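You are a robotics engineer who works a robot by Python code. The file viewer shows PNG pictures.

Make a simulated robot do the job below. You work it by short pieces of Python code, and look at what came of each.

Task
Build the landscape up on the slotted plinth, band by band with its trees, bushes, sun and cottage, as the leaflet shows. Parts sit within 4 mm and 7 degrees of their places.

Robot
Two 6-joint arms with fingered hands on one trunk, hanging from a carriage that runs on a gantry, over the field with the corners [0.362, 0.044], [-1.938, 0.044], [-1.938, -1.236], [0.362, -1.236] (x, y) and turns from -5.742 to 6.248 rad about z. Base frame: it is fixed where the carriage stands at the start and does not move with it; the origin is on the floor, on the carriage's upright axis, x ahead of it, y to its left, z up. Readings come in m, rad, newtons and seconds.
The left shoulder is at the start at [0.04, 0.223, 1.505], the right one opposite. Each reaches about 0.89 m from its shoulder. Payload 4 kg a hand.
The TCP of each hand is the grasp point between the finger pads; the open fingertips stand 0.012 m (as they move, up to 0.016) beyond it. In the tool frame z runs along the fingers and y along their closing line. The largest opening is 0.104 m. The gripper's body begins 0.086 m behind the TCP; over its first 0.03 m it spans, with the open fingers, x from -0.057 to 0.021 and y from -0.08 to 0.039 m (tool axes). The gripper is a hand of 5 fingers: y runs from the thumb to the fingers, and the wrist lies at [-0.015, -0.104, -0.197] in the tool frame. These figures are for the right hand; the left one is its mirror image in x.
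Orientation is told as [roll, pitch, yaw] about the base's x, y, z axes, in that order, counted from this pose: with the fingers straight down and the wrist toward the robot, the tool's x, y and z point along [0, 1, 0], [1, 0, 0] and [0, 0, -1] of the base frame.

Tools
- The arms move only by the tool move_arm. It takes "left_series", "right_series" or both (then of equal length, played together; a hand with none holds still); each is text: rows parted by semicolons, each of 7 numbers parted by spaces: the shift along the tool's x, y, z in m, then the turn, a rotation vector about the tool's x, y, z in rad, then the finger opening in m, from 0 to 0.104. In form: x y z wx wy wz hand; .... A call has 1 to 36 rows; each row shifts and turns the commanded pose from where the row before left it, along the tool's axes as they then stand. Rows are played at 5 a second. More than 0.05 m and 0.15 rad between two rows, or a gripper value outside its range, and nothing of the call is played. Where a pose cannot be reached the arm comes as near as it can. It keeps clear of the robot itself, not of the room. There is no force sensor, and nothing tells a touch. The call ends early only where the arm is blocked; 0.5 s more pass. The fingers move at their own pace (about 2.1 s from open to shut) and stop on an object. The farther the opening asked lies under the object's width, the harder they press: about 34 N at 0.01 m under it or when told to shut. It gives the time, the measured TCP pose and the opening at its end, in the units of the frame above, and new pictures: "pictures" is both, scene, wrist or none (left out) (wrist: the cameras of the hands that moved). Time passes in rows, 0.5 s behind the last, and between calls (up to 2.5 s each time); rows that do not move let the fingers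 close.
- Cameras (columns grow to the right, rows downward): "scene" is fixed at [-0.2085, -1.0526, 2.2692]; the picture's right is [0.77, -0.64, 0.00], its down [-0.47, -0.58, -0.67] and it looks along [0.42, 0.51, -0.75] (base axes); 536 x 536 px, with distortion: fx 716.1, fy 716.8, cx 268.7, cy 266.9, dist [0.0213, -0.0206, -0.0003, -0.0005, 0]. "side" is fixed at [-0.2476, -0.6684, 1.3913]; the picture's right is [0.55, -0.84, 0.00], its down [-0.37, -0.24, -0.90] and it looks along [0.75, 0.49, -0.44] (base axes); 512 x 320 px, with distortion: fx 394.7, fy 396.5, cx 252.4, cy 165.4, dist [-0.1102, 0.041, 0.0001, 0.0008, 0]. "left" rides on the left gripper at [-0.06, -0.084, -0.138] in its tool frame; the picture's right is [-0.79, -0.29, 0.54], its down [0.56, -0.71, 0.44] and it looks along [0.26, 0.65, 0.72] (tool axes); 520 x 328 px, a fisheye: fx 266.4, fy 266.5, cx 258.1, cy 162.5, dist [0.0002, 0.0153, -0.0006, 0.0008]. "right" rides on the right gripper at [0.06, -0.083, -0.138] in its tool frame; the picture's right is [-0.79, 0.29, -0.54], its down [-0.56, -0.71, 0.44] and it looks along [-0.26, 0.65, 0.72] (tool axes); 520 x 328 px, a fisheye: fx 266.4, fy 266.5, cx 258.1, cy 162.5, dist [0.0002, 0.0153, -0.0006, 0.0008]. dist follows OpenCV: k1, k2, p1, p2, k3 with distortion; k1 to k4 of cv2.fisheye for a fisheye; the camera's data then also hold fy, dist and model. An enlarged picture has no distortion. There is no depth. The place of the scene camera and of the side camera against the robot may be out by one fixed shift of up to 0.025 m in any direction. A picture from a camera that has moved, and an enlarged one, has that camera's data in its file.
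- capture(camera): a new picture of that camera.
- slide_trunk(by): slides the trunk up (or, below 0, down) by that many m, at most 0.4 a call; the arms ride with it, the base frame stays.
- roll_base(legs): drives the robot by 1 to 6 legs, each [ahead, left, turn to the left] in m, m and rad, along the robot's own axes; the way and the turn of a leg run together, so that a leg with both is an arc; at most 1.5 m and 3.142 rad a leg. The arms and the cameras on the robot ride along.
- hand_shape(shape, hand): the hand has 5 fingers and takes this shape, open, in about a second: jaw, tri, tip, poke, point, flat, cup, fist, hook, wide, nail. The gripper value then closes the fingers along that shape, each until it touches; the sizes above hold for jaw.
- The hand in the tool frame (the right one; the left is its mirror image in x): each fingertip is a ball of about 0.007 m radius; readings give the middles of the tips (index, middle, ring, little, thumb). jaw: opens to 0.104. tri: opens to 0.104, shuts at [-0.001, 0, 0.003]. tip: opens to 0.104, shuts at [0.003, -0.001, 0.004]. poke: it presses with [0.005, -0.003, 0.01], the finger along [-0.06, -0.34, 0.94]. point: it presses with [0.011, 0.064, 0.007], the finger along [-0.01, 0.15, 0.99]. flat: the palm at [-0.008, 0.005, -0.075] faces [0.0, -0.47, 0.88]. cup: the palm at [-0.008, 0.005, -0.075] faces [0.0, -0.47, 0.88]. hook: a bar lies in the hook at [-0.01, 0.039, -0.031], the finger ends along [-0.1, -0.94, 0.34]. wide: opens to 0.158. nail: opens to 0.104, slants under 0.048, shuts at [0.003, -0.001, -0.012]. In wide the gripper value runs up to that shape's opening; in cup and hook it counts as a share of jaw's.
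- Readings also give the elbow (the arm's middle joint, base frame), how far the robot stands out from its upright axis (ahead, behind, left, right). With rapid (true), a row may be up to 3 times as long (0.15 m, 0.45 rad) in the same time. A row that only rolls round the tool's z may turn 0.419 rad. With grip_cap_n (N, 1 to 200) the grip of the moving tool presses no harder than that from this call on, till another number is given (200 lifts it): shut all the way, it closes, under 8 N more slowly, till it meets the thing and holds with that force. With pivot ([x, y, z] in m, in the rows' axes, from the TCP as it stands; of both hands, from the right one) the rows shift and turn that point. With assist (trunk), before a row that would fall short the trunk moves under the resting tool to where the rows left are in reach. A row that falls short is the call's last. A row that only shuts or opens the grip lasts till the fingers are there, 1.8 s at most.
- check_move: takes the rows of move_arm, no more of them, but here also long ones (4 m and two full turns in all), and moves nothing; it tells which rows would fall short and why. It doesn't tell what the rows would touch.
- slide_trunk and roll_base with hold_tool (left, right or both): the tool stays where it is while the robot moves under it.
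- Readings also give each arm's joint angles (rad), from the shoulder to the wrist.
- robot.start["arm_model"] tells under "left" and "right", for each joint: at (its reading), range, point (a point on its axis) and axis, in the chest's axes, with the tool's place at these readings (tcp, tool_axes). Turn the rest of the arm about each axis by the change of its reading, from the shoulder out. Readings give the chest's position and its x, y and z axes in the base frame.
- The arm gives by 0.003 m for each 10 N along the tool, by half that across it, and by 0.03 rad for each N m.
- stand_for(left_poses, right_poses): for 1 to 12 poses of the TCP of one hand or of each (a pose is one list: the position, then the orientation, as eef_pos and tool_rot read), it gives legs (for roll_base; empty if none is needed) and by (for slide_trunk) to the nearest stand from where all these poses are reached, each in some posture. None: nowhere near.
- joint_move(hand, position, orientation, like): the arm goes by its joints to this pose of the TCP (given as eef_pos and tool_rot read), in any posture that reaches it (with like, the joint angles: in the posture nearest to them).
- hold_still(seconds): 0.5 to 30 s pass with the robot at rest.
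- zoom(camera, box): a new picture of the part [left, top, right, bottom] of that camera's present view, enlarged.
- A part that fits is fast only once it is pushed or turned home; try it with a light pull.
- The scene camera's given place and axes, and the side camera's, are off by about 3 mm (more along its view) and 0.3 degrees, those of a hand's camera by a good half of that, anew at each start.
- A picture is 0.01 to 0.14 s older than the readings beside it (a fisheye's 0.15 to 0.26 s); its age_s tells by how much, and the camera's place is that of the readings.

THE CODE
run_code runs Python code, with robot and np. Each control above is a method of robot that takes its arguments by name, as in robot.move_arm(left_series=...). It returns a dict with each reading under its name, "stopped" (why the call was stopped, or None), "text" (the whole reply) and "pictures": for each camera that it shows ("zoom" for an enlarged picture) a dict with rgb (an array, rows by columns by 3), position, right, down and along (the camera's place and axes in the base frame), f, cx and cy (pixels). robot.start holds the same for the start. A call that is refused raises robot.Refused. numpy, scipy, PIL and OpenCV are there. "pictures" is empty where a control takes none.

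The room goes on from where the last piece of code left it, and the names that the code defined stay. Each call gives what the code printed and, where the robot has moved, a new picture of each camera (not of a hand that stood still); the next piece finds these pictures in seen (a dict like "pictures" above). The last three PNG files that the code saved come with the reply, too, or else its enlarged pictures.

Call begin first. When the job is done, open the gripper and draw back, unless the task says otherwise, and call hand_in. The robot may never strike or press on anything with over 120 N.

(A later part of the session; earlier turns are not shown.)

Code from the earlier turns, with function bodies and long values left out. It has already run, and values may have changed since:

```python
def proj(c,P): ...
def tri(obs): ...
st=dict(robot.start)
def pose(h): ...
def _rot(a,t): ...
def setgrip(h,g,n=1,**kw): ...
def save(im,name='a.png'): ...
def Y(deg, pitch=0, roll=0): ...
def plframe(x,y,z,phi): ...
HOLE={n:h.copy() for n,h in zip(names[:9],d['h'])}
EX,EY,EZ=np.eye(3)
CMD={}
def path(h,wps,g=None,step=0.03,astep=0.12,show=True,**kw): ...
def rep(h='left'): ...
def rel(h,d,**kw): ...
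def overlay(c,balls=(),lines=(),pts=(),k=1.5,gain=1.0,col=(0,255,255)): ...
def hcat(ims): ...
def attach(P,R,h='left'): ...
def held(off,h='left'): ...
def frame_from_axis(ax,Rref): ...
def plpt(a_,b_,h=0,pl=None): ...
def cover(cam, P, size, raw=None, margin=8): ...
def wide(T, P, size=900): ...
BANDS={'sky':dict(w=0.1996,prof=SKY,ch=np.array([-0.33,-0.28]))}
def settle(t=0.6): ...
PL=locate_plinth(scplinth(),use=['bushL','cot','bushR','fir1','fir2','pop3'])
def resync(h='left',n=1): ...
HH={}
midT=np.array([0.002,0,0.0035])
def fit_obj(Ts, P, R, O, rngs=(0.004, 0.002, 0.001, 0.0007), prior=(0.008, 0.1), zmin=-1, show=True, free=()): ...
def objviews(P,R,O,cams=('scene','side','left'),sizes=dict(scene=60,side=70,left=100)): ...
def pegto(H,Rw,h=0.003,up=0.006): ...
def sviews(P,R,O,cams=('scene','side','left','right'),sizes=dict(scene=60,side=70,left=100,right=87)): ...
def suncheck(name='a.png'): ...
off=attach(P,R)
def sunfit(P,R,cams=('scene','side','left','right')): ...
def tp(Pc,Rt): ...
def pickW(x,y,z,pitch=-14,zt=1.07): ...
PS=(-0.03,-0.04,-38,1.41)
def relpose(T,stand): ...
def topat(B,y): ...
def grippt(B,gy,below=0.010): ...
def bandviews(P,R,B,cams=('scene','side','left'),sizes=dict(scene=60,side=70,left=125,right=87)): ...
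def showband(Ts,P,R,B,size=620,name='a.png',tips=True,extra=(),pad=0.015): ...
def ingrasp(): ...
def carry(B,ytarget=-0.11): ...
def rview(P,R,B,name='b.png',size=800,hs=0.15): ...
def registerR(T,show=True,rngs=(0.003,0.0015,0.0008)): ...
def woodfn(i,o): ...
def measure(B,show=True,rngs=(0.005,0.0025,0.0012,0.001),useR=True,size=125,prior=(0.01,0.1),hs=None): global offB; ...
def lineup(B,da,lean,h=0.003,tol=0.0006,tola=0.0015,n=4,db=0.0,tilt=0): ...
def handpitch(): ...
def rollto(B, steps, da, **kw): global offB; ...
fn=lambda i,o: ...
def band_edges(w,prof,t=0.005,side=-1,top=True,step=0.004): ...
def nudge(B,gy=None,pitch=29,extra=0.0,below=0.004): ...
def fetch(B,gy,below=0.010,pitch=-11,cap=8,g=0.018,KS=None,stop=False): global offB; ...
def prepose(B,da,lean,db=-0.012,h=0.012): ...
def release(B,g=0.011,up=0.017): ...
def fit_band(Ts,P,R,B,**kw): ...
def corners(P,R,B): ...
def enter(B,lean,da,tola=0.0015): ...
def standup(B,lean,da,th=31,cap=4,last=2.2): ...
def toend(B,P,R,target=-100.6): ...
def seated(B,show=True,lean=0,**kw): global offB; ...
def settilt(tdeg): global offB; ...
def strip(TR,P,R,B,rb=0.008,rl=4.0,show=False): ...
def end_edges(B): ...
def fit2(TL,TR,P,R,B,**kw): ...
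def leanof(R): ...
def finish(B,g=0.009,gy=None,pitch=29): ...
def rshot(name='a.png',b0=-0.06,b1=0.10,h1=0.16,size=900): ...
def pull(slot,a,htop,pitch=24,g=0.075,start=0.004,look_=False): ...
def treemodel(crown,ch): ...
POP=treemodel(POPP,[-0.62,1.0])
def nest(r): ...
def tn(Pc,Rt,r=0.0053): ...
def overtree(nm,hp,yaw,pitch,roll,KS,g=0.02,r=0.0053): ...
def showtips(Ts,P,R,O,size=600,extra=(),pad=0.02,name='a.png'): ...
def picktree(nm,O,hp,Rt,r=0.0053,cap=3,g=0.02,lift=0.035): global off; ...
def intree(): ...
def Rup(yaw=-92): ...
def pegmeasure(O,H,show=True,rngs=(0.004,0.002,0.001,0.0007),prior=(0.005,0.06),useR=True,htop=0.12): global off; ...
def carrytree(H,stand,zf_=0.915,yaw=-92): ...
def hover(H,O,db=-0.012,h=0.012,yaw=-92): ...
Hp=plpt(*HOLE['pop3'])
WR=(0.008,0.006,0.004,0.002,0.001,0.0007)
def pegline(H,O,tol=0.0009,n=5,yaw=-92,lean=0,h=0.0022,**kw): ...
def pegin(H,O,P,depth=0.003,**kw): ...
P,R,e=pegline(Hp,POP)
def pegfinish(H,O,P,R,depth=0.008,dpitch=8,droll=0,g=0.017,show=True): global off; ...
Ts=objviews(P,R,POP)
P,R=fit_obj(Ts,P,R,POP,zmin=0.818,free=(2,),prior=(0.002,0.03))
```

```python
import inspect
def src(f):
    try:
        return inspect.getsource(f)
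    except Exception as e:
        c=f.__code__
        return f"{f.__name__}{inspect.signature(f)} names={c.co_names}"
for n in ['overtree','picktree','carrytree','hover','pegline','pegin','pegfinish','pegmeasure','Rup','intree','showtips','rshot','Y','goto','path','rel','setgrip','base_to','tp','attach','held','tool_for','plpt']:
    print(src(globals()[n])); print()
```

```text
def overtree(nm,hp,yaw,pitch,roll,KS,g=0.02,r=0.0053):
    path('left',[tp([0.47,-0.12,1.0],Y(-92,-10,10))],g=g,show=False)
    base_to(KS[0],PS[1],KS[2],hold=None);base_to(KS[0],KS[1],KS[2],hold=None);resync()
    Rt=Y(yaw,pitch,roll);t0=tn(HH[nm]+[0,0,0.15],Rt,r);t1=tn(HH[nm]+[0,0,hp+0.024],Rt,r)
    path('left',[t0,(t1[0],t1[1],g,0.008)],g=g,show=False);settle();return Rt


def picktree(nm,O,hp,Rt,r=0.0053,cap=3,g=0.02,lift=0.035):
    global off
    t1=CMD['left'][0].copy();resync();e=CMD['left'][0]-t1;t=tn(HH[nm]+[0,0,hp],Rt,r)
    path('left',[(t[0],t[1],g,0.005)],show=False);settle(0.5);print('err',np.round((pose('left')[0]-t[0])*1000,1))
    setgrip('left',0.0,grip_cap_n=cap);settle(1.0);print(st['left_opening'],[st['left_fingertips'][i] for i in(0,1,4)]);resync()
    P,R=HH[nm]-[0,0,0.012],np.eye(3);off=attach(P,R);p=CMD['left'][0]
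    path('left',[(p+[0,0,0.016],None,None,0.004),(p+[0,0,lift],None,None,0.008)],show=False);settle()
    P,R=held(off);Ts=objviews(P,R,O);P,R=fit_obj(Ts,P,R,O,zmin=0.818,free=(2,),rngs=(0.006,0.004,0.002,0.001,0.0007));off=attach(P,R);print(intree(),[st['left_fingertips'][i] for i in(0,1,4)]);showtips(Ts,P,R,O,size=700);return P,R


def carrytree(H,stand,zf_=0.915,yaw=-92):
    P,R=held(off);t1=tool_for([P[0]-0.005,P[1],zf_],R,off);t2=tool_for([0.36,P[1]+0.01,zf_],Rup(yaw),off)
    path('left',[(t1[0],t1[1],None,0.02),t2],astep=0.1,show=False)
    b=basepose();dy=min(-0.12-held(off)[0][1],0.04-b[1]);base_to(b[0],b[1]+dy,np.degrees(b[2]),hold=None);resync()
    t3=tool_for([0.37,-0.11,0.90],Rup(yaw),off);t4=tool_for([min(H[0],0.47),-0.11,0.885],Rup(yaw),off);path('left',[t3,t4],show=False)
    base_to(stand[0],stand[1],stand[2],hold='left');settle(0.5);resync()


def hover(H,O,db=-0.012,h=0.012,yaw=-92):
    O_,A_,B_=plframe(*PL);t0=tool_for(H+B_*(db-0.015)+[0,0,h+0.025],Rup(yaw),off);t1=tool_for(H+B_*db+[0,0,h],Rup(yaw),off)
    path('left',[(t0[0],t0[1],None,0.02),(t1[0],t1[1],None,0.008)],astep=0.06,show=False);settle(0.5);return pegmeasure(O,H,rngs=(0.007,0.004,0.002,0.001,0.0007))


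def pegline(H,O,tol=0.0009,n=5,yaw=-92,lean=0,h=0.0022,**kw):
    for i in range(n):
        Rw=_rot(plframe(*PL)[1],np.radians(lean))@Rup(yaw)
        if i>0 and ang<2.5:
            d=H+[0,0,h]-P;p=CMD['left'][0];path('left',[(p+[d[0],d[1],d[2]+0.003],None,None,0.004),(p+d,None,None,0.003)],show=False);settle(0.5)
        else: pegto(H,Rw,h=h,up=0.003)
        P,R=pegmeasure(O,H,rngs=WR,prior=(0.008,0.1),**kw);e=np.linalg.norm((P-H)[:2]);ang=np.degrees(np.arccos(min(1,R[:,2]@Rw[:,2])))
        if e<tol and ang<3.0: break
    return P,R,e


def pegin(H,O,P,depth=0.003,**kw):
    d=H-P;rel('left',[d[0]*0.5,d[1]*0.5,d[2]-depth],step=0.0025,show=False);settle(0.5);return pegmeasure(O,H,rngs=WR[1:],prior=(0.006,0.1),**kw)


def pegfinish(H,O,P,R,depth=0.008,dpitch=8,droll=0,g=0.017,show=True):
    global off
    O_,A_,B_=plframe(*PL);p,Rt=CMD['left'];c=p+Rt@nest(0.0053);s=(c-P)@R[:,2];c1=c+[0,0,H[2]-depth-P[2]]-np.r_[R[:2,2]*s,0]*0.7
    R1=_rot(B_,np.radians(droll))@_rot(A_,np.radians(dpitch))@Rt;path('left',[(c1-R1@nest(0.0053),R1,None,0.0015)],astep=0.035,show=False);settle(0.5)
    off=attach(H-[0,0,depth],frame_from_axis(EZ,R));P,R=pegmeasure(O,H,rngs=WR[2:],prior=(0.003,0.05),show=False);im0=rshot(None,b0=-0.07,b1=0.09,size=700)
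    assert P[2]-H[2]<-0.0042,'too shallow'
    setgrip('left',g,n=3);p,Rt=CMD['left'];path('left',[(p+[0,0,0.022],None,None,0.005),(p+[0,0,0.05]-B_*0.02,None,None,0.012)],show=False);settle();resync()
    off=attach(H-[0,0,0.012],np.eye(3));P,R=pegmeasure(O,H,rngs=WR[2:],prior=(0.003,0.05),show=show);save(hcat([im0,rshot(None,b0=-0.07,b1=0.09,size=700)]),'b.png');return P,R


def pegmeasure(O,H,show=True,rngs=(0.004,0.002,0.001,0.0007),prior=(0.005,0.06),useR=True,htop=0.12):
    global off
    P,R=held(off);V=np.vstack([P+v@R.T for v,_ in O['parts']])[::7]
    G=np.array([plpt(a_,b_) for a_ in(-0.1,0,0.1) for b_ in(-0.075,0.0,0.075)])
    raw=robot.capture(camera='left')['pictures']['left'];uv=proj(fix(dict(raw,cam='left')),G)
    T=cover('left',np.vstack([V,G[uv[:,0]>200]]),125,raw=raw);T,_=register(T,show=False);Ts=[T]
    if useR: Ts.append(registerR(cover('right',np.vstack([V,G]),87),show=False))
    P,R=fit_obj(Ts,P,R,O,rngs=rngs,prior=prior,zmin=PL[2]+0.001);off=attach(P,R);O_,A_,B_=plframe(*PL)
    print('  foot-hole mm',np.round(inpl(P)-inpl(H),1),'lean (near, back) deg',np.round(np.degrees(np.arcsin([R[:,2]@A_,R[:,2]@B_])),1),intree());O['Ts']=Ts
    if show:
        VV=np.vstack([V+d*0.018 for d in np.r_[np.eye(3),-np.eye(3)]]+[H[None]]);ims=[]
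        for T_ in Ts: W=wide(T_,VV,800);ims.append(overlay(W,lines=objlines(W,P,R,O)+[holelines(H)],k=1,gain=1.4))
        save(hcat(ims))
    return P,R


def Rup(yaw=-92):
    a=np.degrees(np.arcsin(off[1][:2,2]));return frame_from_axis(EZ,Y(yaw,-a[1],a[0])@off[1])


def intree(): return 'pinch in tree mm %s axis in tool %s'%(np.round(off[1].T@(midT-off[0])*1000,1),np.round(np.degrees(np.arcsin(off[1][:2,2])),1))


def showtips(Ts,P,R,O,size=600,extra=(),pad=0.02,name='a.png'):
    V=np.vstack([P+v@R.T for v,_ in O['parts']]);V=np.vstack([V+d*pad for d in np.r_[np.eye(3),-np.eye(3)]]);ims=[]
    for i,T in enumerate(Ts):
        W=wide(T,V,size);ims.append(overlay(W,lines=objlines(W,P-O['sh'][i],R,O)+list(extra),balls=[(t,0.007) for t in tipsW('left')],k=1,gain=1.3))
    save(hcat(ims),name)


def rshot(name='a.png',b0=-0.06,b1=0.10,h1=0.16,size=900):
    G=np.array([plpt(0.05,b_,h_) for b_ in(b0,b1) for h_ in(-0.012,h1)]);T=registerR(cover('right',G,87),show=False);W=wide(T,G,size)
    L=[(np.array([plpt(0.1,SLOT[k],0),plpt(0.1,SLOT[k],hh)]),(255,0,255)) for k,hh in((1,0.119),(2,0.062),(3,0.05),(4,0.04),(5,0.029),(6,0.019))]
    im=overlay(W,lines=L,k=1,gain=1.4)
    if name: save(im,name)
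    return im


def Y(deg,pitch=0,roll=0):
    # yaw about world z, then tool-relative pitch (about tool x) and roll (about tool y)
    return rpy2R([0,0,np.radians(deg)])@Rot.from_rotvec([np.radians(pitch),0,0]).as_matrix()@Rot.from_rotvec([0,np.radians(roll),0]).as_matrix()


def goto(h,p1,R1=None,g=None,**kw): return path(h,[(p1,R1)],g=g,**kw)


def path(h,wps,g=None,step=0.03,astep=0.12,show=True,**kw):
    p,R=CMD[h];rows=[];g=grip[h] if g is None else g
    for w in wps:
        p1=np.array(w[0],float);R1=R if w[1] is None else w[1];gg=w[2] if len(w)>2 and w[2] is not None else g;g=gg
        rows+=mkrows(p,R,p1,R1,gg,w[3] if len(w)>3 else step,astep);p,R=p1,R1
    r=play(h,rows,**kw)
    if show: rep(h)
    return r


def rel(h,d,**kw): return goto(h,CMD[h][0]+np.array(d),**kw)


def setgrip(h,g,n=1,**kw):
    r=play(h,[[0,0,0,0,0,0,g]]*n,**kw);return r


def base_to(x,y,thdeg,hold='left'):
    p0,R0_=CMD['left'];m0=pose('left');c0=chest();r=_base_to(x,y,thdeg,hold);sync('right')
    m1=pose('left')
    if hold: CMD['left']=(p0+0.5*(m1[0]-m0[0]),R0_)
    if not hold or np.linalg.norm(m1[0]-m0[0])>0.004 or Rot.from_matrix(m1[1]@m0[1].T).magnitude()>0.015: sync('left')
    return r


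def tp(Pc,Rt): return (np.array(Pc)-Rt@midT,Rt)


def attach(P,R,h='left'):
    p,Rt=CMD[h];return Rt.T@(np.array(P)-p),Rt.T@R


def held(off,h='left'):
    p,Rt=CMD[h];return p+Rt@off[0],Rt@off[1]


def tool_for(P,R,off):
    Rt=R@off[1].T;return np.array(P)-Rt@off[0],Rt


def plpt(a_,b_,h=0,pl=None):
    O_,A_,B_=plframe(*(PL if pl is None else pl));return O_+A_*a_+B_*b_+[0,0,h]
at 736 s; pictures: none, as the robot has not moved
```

```python
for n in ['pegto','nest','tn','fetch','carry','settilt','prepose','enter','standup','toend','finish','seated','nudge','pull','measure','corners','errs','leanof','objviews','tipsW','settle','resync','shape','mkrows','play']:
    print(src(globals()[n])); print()
r=robot.capture(camera='left');save(r['pictures']['left']['rgb'],'a.png')
r=robot.capture(camera='scene');save(r['pictures']['scene']['rgb'],'b.png')
```

```text
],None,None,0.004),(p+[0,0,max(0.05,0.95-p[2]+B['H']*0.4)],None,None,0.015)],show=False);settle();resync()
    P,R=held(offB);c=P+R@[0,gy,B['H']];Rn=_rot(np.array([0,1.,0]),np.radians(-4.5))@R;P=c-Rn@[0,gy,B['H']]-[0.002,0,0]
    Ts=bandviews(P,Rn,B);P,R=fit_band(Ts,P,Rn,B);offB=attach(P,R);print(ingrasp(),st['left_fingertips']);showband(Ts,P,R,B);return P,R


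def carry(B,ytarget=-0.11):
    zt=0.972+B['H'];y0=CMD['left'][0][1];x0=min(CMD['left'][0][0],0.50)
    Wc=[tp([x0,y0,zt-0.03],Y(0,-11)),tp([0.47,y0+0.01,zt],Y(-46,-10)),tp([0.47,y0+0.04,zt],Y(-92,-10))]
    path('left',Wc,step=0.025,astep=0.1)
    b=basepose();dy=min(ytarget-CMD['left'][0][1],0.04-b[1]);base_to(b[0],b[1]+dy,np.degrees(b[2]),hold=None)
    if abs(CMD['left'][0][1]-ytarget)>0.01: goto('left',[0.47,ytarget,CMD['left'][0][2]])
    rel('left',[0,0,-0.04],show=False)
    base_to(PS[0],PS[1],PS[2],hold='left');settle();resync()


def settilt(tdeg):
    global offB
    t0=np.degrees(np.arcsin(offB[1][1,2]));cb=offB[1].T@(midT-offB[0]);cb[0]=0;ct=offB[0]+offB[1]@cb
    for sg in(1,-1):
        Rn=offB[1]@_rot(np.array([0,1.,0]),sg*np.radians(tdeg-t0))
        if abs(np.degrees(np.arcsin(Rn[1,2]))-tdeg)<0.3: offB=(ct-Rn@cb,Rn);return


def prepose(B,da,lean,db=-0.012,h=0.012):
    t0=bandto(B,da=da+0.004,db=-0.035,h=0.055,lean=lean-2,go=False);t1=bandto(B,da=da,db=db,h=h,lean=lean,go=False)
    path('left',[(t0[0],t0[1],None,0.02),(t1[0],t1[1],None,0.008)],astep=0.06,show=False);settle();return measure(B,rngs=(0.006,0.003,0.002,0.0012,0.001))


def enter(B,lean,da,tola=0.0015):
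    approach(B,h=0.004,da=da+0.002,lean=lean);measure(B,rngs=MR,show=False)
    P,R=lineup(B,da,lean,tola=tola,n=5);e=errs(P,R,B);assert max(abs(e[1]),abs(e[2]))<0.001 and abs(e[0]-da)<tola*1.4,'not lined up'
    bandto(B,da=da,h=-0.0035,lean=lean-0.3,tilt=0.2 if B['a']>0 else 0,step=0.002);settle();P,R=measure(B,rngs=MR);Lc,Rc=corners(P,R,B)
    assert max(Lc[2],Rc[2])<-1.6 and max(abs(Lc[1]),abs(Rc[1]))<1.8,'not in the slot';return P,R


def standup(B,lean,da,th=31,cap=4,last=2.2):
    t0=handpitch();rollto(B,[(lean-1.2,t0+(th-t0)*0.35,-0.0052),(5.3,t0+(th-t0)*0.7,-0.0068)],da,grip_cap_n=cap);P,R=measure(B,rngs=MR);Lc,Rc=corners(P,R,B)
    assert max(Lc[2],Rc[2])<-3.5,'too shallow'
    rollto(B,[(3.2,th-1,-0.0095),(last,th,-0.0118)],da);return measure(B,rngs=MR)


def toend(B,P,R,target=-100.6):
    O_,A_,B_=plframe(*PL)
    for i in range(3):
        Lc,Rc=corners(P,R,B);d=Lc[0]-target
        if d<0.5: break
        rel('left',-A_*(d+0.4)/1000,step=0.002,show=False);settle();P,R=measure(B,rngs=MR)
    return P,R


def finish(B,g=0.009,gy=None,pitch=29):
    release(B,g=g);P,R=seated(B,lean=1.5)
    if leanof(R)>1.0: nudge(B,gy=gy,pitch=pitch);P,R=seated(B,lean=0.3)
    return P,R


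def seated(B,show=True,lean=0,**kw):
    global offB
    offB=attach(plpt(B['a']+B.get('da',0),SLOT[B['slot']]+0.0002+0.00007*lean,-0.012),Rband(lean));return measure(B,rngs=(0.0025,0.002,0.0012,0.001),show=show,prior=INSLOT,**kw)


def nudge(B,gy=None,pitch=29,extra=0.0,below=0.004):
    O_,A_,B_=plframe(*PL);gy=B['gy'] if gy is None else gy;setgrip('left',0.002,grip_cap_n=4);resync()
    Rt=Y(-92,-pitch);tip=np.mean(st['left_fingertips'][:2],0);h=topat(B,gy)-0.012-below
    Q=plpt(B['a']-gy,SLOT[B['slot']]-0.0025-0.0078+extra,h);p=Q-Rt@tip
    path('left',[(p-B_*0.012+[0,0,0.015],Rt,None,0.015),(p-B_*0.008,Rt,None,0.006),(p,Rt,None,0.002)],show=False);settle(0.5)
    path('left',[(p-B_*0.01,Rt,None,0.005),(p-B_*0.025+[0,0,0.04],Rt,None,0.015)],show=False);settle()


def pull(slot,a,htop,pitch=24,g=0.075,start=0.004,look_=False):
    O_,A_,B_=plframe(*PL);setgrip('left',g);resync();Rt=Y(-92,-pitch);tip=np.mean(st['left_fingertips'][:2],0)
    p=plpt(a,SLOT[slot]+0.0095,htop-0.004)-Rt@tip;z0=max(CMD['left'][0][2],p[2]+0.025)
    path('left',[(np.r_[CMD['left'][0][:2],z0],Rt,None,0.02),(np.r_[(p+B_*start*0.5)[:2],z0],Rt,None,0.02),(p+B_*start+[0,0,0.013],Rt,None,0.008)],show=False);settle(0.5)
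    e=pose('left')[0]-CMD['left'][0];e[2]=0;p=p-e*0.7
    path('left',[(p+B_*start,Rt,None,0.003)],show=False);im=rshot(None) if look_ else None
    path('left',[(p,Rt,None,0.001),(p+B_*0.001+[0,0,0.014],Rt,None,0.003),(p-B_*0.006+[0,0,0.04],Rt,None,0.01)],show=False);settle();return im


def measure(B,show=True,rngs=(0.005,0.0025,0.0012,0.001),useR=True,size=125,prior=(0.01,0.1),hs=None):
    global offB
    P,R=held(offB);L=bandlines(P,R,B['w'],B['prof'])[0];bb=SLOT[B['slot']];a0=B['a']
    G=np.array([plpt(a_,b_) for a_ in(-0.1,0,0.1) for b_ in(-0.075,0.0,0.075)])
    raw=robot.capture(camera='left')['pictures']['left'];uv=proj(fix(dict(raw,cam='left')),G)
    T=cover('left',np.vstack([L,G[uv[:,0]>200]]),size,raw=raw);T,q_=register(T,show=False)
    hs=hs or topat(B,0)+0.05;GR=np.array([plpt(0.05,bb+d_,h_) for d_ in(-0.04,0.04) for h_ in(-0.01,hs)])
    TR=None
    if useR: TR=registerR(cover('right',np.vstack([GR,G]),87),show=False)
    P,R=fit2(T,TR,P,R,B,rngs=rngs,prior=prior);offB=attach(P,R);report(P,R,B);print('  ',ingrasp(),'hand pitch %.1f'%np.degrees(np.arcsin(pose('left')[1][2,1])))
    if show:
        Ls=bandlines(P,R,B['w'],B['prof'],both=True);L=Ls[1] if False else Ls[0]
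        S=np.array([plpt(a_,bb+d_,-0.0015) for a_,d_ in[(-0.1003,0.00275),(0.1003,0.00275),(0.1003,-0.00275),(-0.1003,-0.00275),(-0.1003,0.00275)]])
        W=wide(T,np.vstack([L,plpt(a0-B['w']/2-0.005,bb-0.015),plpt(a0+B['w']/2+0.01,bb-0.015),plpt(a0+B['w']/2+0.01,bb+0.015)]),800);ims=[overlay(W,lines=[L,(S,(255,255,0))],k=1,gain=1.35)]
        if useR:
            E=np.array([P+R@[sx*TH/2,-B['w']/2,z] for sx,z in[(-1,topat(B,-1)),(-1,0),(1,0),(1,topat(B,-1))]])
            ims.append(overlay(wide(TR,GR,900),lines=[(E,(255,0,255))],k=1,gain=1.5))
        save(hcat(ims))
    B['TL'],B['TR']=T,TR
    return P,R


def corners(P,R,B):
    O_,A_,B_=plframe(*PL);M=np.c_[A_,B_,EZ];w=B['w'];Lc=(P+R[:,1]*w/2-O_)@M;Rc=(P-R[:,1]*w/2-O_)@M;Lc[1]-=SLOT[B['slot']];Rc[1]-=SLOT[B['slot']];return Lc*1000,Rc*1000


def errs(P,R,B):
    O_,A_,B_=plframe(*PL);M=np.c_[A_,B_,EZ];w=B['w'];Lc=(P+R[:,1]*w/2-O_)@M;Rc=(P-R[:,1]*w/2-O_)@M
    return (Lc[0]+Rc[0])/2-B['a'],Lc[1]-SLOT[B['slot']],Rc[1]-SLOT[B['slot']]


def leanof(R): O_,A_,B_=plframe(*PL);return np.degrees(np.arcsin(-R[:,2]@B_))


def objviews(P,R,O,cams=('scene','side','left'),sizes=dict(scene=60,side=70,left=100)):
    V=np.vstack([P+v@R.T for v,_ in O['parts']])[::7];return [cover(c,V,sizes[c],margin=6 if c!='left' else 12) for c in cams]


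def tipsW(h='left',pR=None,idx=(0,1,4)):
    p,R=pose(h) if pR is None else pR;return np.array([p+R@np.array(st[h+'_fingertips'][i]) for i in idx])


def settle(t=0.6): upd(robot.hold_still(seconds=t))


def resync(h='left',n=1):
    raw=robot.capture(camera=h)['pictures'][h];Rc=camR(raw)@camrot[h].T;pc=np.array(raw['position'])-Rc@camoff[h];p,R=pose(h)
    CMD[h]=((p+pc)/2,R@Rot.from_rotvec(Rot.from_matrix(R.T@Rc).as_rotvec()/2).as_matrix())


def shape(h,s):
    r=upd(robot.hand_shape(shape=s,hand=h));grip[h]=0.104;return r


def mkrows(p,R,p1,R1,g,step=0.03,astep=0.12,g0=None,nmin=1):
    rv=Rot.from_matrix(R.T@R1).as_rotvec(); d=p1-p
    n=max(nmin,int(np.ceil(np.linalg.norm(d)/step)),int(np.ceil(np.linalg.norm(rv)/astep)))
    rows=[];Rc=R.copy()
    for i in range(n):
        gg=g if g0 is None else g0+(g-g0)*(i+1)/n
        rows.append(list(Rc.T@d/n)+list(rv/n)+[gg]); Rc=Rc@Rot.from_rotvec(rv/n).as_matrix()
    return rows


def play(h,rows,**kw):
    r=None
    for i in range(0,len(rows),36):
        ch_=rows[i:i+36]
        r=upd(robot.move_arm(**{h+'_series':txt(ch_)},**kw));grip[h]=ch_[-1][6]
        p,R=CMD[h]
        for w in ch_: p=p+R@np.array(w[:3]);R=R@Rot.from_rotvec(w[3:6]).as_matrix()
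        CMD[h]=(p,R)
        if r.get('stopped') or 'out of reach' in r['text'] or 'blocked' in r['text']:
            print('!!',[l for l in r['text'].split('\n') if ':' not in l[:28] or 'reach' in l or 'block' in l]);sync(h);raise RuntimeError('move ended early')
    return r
at 736 s; pictures: a.png, b.png
```

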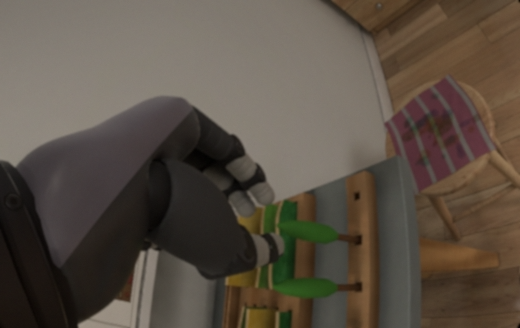

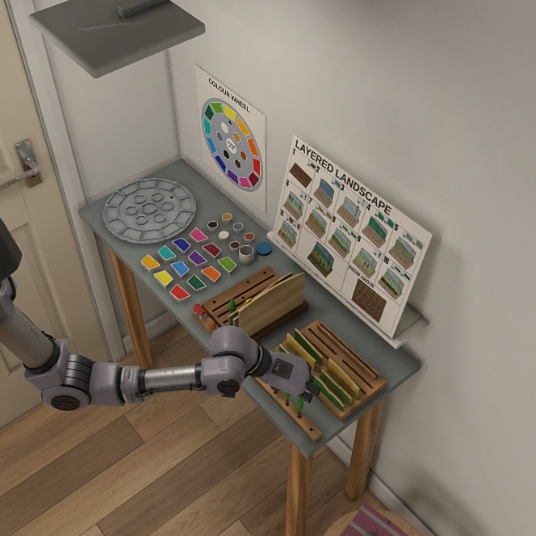

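```python
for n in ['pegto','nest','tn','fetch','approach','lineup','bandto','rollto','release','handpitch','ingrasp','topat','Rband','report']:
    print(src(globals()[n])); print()
print(st['left_fingertips'],st['left_opening'],CMD['left'][0],midT)
print({k:np.round(v,4) for k,v in HH.items()})
for n in ['yelL','yelR','grnL','grnR','drkL','drkR']:
    B=BANDS[n];print(n,{k:(np.round(v,4).tolist() if k in('prof','rack') and k!='prof' else v) for k,v in B.items() if k in('w','slot','a','rack','tol','ch')})
    print(np.round(np.array(B['prof'])*1000,0).tolist())
```

```text
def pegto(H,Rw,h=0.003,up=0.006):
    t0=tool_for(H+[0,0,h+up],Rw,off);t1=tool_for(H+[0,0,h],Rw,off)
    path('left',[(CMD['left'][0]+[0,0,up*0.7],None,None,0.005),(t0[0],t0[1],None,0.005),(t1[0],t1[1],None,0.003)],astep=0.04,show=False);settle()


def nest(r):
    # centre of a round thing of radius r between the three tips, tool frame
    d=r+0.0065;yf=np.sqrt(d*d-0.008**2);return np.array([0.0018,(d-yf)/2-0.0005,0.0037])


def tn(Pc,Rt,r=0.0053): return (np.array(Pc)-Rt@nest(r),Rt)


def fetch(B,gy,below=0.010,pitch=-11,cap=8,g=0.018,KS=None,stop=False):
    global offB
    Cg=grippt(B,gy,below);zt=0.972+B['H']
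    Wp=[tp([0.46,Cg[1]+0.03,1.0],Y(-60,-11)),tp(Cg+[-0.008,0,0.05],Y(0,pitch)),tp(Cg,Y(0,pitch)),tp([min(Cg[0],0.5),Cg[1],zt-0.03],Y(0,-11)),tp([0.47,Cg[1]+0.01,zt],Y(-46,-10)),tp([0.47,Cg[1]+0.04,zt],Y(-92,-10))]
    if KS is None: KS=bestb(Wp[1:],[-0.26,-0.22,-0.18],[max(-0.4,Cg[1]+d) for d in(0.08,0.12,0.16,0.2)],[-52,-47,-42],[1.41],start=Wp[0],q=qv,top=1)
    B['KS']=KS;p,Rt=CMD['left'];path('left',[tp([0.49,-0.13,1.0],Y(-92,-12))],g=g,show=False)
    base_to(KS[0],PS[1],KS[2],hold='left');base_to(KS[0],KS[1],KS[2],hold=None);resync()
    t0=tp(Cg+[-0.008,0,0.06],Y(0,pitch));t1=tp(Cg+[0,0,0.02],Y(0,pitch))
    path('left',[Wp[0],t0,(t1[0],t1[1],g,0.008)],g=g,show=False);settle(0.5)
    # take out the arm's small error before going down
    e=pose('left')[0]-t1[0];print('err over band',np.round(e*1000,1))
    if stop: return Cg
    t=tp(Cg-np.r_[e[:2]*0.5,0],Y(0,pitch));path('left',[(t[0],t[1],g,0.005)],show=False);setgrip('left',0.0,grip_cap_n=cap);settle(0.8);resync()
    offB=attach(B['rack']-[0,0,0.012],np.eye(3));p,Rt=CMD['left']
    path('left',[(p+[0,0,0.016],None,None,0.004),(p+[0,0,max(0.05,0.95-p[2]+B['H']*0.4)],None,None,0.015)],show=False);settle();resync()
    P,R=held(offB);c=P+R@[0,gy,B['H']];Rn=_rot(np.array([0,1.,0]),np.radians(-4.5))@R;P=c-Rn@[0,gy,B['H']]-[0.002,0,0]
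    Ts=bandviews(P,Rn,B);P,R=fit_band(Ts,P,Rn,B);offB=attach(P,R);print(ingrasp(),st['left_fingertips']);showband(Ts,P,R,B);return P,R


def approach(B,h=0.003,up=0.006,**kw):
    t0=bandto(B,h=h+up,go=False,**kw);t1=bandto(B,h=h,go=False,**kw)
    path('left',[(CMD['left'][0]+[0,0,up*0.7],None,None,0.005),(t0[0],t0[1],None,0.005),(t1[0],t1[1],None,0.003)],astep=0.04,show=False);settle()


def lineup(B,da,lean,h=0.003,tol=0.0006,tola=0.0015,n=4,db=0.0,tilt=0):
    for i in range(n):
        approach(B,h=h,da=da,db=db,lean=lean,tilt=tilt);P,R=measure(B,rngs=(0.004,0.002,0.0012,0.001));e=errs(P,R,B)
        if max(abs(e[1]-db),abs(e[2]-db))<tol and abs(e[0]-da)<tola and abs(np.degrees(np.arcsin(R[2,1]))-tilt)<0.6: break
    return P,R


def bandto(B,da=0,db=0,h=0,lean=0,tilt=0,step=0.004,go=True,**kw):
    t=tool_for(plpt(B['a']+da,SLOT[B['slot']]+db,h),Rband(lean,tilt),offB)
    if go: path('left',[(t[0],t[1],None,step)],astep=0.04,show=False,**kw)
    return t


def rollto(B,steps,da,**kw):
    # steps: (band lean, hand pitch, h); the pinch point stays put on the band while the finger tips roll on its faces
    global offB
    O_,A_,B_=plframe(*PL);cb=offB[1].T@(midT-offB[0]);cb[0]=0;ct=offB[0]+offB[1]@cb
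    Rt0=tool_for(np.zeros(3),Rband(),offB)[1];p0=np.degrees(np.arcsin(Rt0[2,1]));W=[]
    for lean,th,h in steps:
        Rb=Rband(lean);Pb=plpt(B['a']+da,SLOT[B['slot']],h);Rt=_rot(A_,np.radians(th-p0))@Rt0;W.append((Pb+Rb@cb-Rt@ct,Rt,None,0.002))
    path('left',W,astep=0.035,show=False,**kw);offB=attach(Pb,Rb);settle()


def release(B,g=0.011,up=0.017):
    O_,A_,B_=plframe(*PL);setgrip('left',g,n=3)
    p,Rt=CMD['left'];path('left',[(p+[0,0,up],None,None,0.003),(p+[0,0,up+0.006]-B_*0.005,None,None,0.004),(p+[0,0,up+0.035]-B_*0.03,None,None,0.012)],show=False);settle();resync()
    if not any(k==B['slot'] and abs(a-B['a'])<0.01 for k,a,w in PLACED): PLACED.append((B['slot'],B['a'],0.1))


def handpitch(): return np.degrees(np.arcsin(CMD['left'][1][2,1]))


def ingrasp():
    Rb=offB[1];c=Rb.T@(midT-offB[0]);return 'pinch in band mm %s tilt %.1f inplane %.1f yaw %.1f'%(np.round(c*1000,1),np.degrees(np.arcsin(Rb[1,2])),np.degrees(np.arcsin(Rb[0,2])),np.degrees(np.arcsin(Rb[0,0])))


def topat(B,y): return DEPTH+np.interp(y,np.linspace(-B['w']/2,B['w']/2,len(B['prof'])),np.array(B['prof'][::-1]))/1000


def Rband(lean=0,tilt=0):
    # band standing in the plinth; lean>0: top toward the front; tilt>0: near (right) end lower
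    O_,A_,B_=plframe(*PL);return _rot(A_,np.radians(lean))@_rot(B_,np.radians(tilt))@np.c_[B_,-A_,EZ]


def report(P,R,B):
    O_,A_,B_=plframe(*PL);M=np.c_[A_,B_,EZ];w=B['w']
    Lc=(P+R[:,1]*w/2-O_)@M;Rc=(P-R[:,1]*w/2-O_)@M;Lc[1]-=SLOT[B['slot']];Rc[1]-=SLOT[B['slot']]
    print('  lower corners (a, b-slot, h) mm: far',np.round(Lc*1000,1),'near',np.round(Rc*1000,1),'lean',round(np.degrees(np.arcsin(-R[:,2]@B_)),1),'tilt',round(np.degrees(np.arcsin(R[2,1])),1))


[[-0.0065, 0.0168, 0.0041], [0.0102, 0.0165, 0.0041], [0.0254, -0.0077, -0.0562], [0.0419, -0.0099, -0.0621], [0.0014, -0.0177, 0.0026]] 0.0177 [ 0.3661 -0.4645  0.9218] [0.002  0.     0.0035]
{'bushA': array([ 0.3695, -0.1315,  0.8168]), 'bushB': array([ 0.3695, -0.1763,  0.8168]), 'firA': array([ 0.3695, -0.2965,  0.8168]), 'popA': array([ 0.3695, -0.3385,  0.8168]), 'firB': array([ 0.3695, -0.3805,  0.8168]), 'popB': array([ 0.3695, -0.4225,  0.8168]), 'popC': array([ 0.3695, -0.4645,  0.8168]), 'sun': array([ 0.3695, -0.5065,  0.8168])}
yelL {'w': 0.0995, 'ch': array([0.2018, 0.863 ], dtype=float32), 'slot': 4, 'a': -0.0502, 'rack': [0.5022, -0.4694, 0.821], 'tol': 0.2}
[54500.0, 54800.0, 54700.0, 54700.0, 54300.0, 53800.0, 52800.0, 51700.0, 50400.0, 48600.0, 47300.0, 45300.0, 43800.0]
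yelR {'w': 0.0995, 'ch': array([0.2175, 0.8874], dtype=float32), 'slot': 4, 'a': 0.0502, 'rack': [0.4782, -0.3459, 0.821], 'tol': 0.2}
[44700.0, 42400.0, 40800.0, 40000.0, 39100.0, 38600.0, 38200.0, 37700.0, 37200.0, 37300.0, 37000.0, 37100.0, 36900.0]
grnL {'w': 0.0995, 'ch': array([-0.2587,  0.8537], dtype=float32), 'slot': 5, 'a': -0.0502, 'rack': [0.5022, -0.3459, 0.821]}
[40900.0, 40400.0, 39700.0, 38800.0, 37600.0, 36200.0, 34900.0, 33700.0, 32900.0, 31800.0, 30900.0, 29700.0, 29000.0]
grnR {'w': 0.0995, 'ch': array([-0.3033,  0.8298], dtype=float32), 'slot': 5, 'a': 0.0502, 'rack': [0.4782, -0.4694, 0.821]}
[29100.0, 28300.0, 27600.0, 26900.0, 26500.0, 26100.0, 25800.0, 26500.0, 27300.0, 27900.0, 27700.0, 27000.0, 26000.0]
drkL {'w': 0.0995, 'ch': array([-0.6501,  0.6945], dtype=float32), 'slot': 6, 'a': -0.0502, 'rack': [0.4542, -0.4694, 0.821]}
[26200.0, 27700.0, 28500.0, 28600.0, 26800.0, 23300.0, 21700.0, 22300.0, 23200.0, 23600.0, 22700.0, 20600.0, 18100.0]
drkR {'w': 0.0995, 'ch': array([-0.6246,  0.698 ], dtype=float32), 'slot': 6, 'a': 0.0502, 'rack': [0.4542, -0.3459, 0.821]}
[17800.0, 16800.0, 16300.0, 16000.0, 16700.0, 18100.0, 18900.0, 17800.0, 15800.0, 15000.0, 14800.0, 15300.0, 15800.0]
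at 736 s; pictures: none, as the robot has not moved
```

```python
Rt=Y(-65,-9,23)
P,R=picktree('popC',POP,0.0785,Rt,cap=5,g=0.018)
```

```text
err [ 0.4 -1.7 -1. ]
0.0039 [[-0.006, 0.0083, 0.0046], [0.0097, 0.0089, 0.004], [0.0003, -0.0101, 0.0036]]
fit d [ 4.4 -0.3  1.1] +- [0.2 0.2 0.3] rot [-0.2 -2.7 -0.8] n [33, 64, 59] inl 140 med 0.13 camshift [[-0.4, -0.9, 0.5]]
pinch in tree mm [ 0.4 -0.2 88.6] axis in tool [20.4  7.6] [[-0.006, 0.0083, 0.0046], [0.0097, 0.0089, 0.004], [0.0003, -0.0101, 0.0036]]
at 743 s; pictures: scene, left, side, a.png
```

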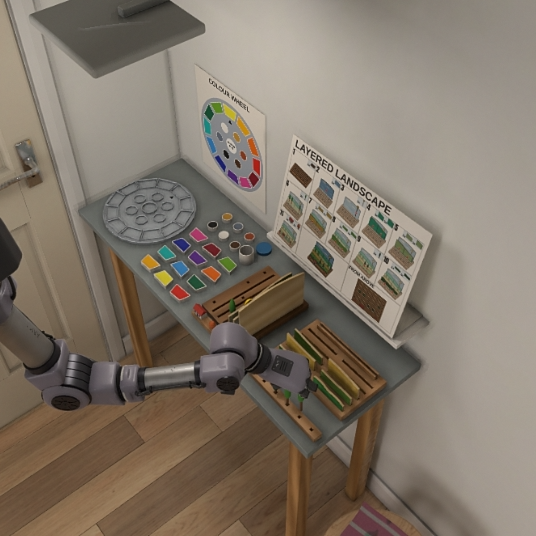

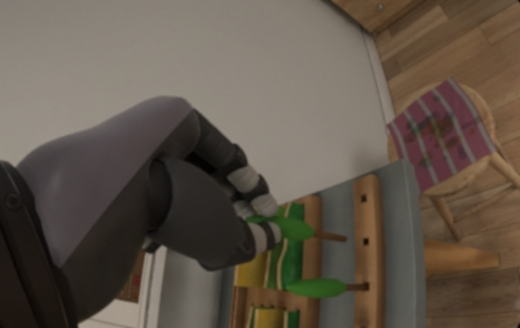

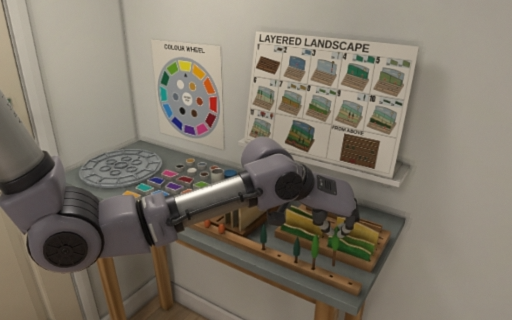

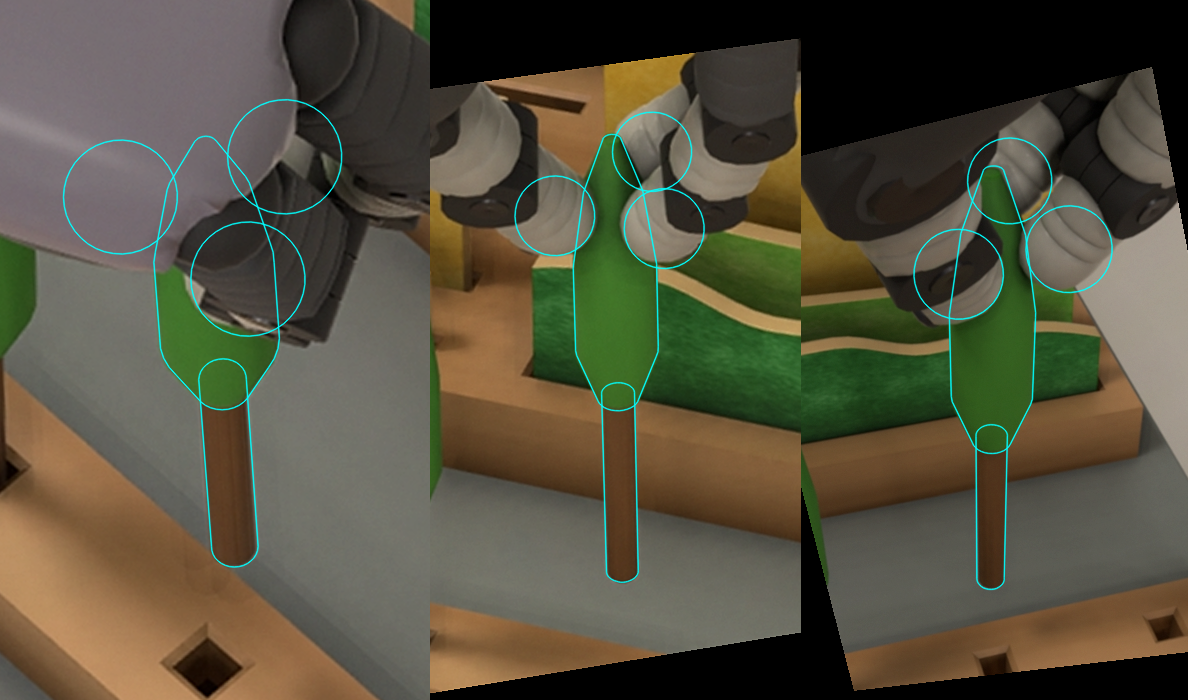

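```python
Hp=plpt(*HOLE['pop1']);print(Hp)
carrytree(Hp,PS);print(st['left_opening'],held(off)[0])
P,R=pegmeasure(POP,Hp,rngs=(0.012,0.007,0.004,0.002,0.001,0.0007),prior=(0.01,0.15),useR=False)
print(WR)
```

```text
[ 0.5711 -0.1589  0.8209]
base [ -0.28    0.008 -38.373   1.412] left [0.3574, -0.1253, 1.0071] [0.36, -0.133, -1.615]
base [ -0.032  -0.037 -38.12    1.411] left [0.4635, -0.107, 0.9782] [0.359, -0.136, -1.612]
0.0039 [ 0.4663 -0.1068  0.8874]
fit d [ 8.3 -1.8  2. ] +- [2.3 2.  3.8] rot [-4.1 -6.6  0.7] n [37] inl 30 med 0.05 camshift []
  foot-hole mm [ 98.2 -46.9  68.5] lean (near, back) deg [ 6.7 -3.9] pinch in tree mm [ 3.9 -3.1 86.8] axis in tool [13.8  3.8]
(0.008, 0.006, 0.004, 0.002, 0.001, 0.0007)
at 756 s; pictures: scene, right, left, side, a.png
```

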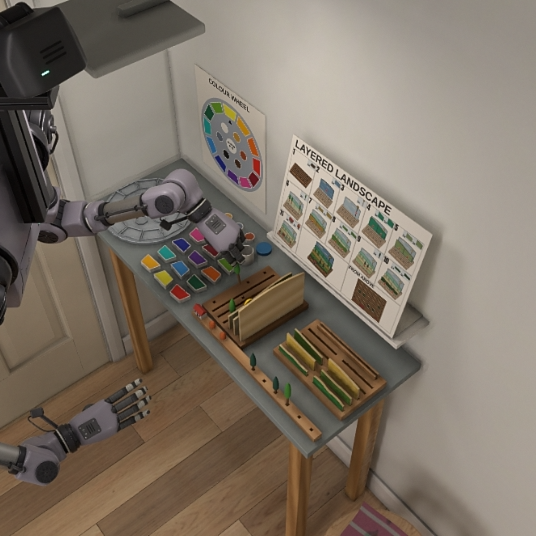

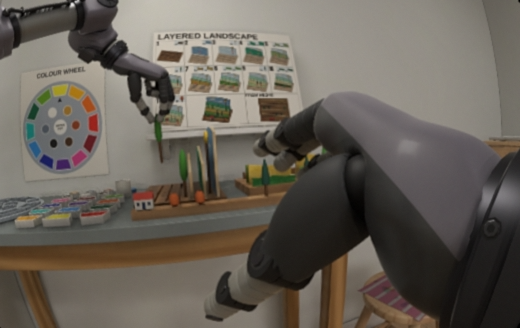

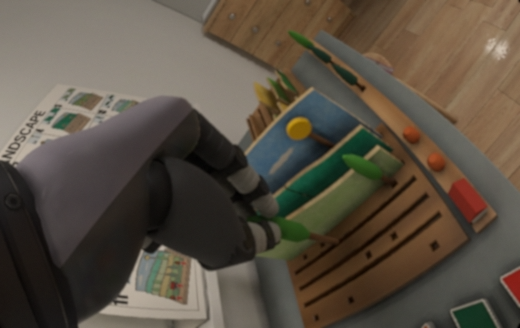

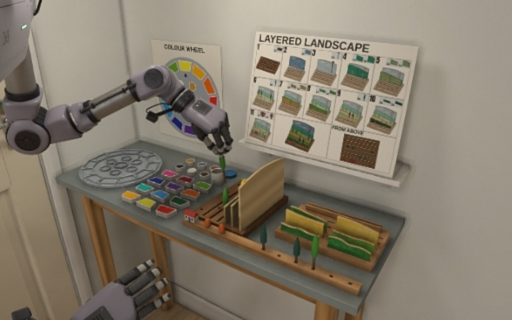

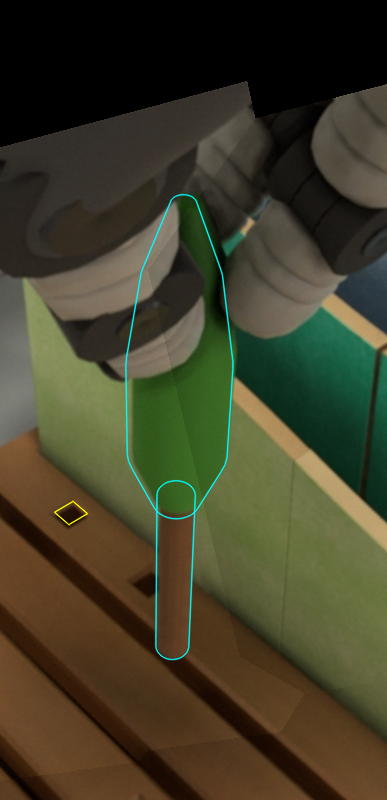

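```python
p,Rt=pose('left')
V=np.array([p+Rt@[x,y,z] for x in(-0.03,0.065) for y in(-0.05,0.05) for z in(-0.11,0.03)])
Ts=[cover(c,V,s) for c,s in(('scene',100),('side',100),('right',87))]
Ws=[wide(T,V,700) for T in Ts]
tips=[(p+Rt@np.array(t),0.007) for t in st['left_fingertips']]
save(hcat([overlay(W,balls=tips,k=1,gain=1.4) for W in Ws]))
print([W['rgb'].shape for W in Ws]);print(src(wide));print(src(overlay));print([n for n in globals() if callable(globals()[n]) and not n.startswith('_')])
```

```text
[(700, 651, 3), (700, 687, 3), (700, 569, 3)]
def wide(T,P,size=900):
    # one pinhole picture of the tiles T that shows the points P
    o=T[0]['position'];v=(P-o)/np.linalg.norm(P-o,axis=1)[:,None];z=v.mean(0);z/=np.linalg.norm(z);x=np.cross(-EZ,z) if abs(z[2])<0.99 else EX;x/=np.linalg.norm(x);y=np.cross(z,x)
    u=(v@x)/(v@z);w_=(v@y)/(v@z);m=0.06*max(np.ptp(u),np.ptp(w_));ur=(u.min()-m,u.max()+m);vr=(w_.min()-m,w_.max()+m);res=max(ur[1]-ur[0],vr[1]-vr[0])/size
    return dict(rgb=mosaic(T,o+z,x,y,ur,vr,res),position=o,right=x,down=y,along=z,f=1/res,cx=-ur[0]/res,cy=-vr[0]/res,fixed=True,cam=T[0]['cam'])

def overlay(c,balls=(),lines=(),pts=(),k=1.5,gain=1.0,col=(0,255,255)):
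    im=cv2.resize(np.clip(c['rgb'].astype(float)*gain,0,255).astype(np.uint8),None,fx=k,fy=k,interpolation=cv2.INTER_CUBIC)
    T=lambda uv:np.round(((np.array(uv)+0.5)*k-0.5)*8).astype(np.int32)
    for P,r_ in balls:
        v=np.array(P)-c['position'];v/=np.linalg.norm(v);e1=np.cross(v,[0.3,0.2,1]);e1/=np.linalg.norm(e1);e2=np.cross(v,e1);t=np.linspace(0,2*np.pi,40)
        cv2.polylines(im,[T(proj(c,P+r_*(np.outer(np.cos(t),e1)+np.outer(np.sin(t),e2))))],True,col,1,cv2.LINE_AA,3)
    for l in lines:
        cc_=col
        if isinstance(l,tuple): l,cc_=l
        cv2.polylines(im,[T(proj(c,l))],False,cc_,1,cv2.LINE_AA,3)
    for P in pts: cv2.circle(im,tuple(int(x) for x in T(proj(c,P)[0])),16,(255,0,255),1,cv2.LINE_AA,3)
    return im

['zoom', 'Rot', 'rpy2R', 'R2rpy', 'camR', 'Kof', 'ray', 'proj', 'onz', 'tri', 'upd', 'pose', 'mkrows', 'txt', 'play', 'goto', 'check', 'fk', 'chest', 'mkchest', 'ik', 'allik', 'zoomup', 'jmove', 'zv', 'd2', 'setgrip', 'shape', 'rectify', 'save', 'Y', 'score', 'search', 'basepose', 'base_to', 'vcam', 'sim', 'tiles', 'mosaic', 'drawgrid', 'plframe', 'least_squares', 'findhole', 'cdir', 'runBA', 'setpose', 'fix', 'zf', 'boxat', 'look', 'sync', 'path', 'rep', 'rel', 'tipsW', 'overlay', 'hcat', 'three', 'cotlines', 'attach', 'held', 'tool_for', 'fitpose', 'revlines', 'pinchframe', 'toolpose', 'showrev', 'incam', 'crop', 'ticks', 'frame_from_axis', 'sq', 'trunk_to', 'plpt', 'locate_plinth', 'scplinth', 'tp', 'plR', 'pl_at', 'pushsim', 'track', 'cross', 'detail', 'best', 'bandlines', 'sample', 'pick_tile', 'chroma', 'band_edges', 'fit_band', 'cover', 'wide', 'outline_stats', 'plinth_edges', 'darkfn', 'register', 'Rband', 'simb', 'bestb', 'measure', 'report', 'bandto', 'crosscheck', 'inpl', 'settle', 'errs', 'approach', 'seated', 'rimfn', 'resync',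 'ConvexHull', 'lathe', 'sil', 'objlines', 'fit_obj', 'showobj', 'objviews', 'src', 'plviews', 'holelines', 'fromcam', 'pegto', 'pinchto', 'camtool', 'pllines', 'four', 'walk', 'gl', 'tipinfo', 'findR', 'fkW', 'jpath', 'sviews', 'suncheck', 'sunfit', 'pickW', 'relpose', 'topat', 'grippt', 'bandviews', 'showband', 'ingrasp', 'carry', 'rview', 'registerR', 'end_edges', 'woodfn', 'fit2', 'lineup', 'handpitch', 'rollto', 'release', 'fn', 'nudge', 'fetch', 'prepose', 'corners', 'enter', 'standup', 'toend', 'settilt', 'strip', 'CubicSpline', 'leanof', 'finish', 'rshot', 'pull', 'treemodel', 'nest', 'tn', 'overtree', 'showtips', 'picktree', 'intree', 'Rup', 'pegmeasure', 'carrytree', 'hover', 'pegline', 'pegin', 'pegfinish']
at 756 s; pictures: a.png
```

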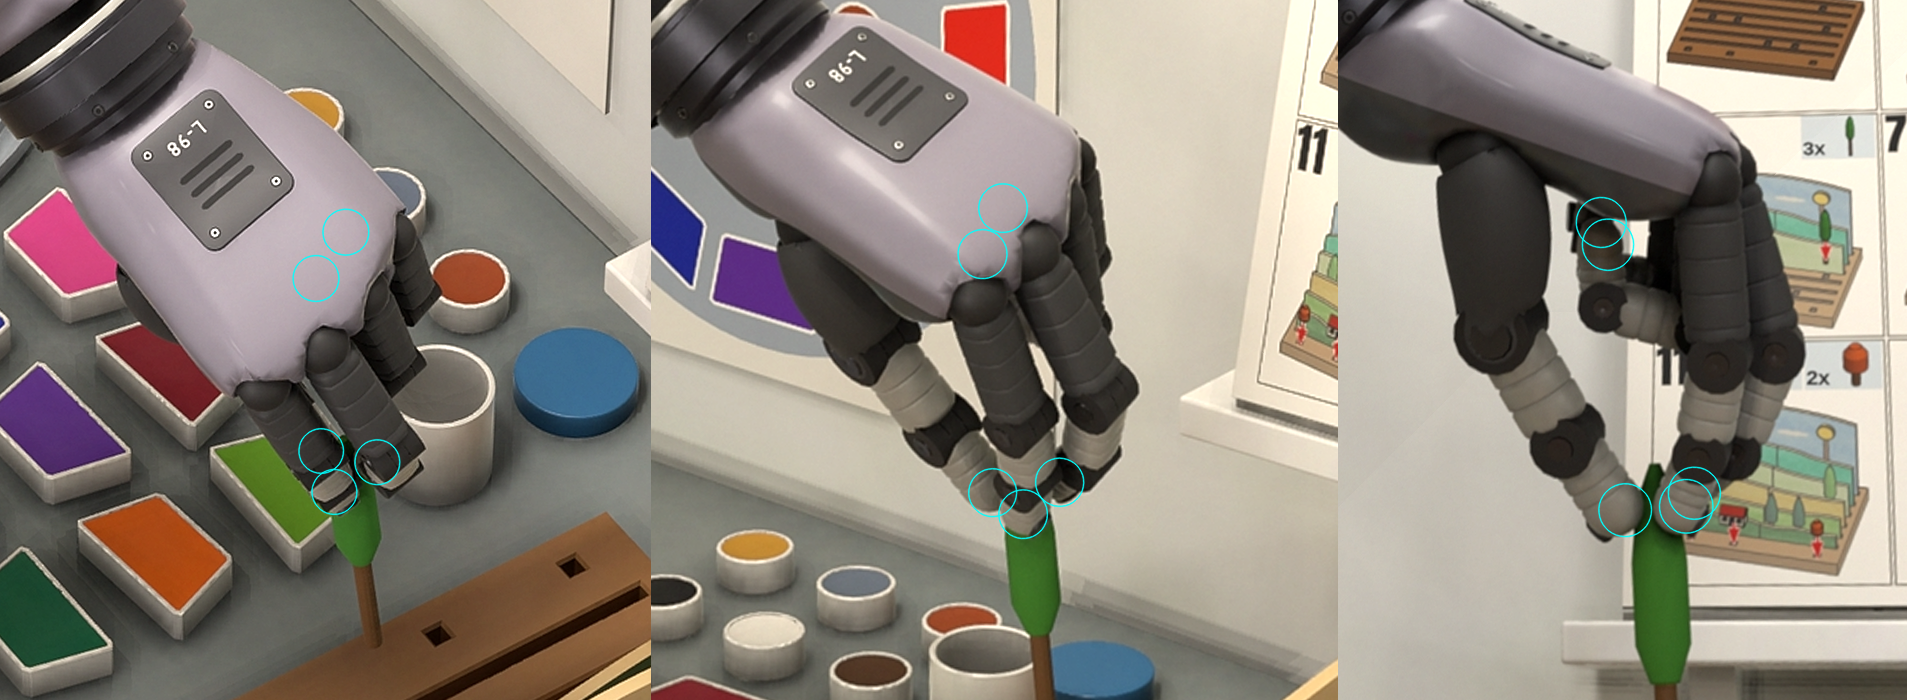

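```python
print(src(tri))
def tt(*obs):
    A=np.zeros((3,3));b=np.zeros(3)
    for W,(u,v) in obs:
        d=W['along']+W['right']*(u-W['cx'])/W['f']+W['down']*(v-W['cy'])/W['f'];d/=np.linalg.norm(d);M=np.eye(3)-np.outer(d,d);A+=M;b+=M@W['position']
    X=np.linalg.solve(A,b);return np.round(Rt.T@(X-p)*1000,1),[np.round(proj(W,X)[0]-np.array(uv),1) for W,uv in obs]
print('little PIP corner',tt((Ws[0],(440,293)),(Ws[1],(461,257))))
print('ring PIP corner',tt((Ws[0],(426,356)),(Ws[1],(461,322))))
print('middle PIP corner',tt((Ws[0],(426,440)),(Ws[1],(487,388))))
print('little MCP',tt((Ws[0],(408,220)),(Ws[1],(438,147))))
print('middle MCP',tt((Ws[0],(328,347)),(Ws[1],(390,247))))
print('index MCP',tt((Ws[0],(262,398)),(Ws[1],(328,303)),(Ws[2],(378,180))))
```

```text
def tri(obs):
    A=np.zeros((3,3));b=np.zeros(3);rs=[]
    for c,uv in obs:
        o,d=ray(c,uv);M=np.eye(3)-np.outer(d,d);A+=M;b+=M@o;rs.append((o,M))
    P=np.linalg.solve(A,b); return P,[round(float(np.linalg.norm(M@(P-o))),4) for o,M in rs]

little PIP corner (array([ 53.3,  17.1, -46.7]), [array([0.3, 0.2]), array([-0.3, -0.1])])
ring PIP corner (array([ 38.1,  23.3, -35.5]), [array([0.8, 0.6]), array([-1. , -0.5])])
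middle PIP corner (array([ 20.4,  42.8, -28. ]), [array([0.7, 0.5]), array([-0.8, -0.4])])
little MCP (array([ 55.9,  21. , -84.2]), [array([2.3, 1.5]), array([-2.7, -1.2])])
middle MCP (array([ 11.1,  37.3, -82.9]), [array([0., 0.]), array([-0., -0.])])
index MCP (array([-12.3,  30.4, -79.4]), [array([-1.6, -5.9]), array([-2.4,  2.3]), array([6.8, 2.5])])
at 756 s; pictures: none, as the robot has not moved
```

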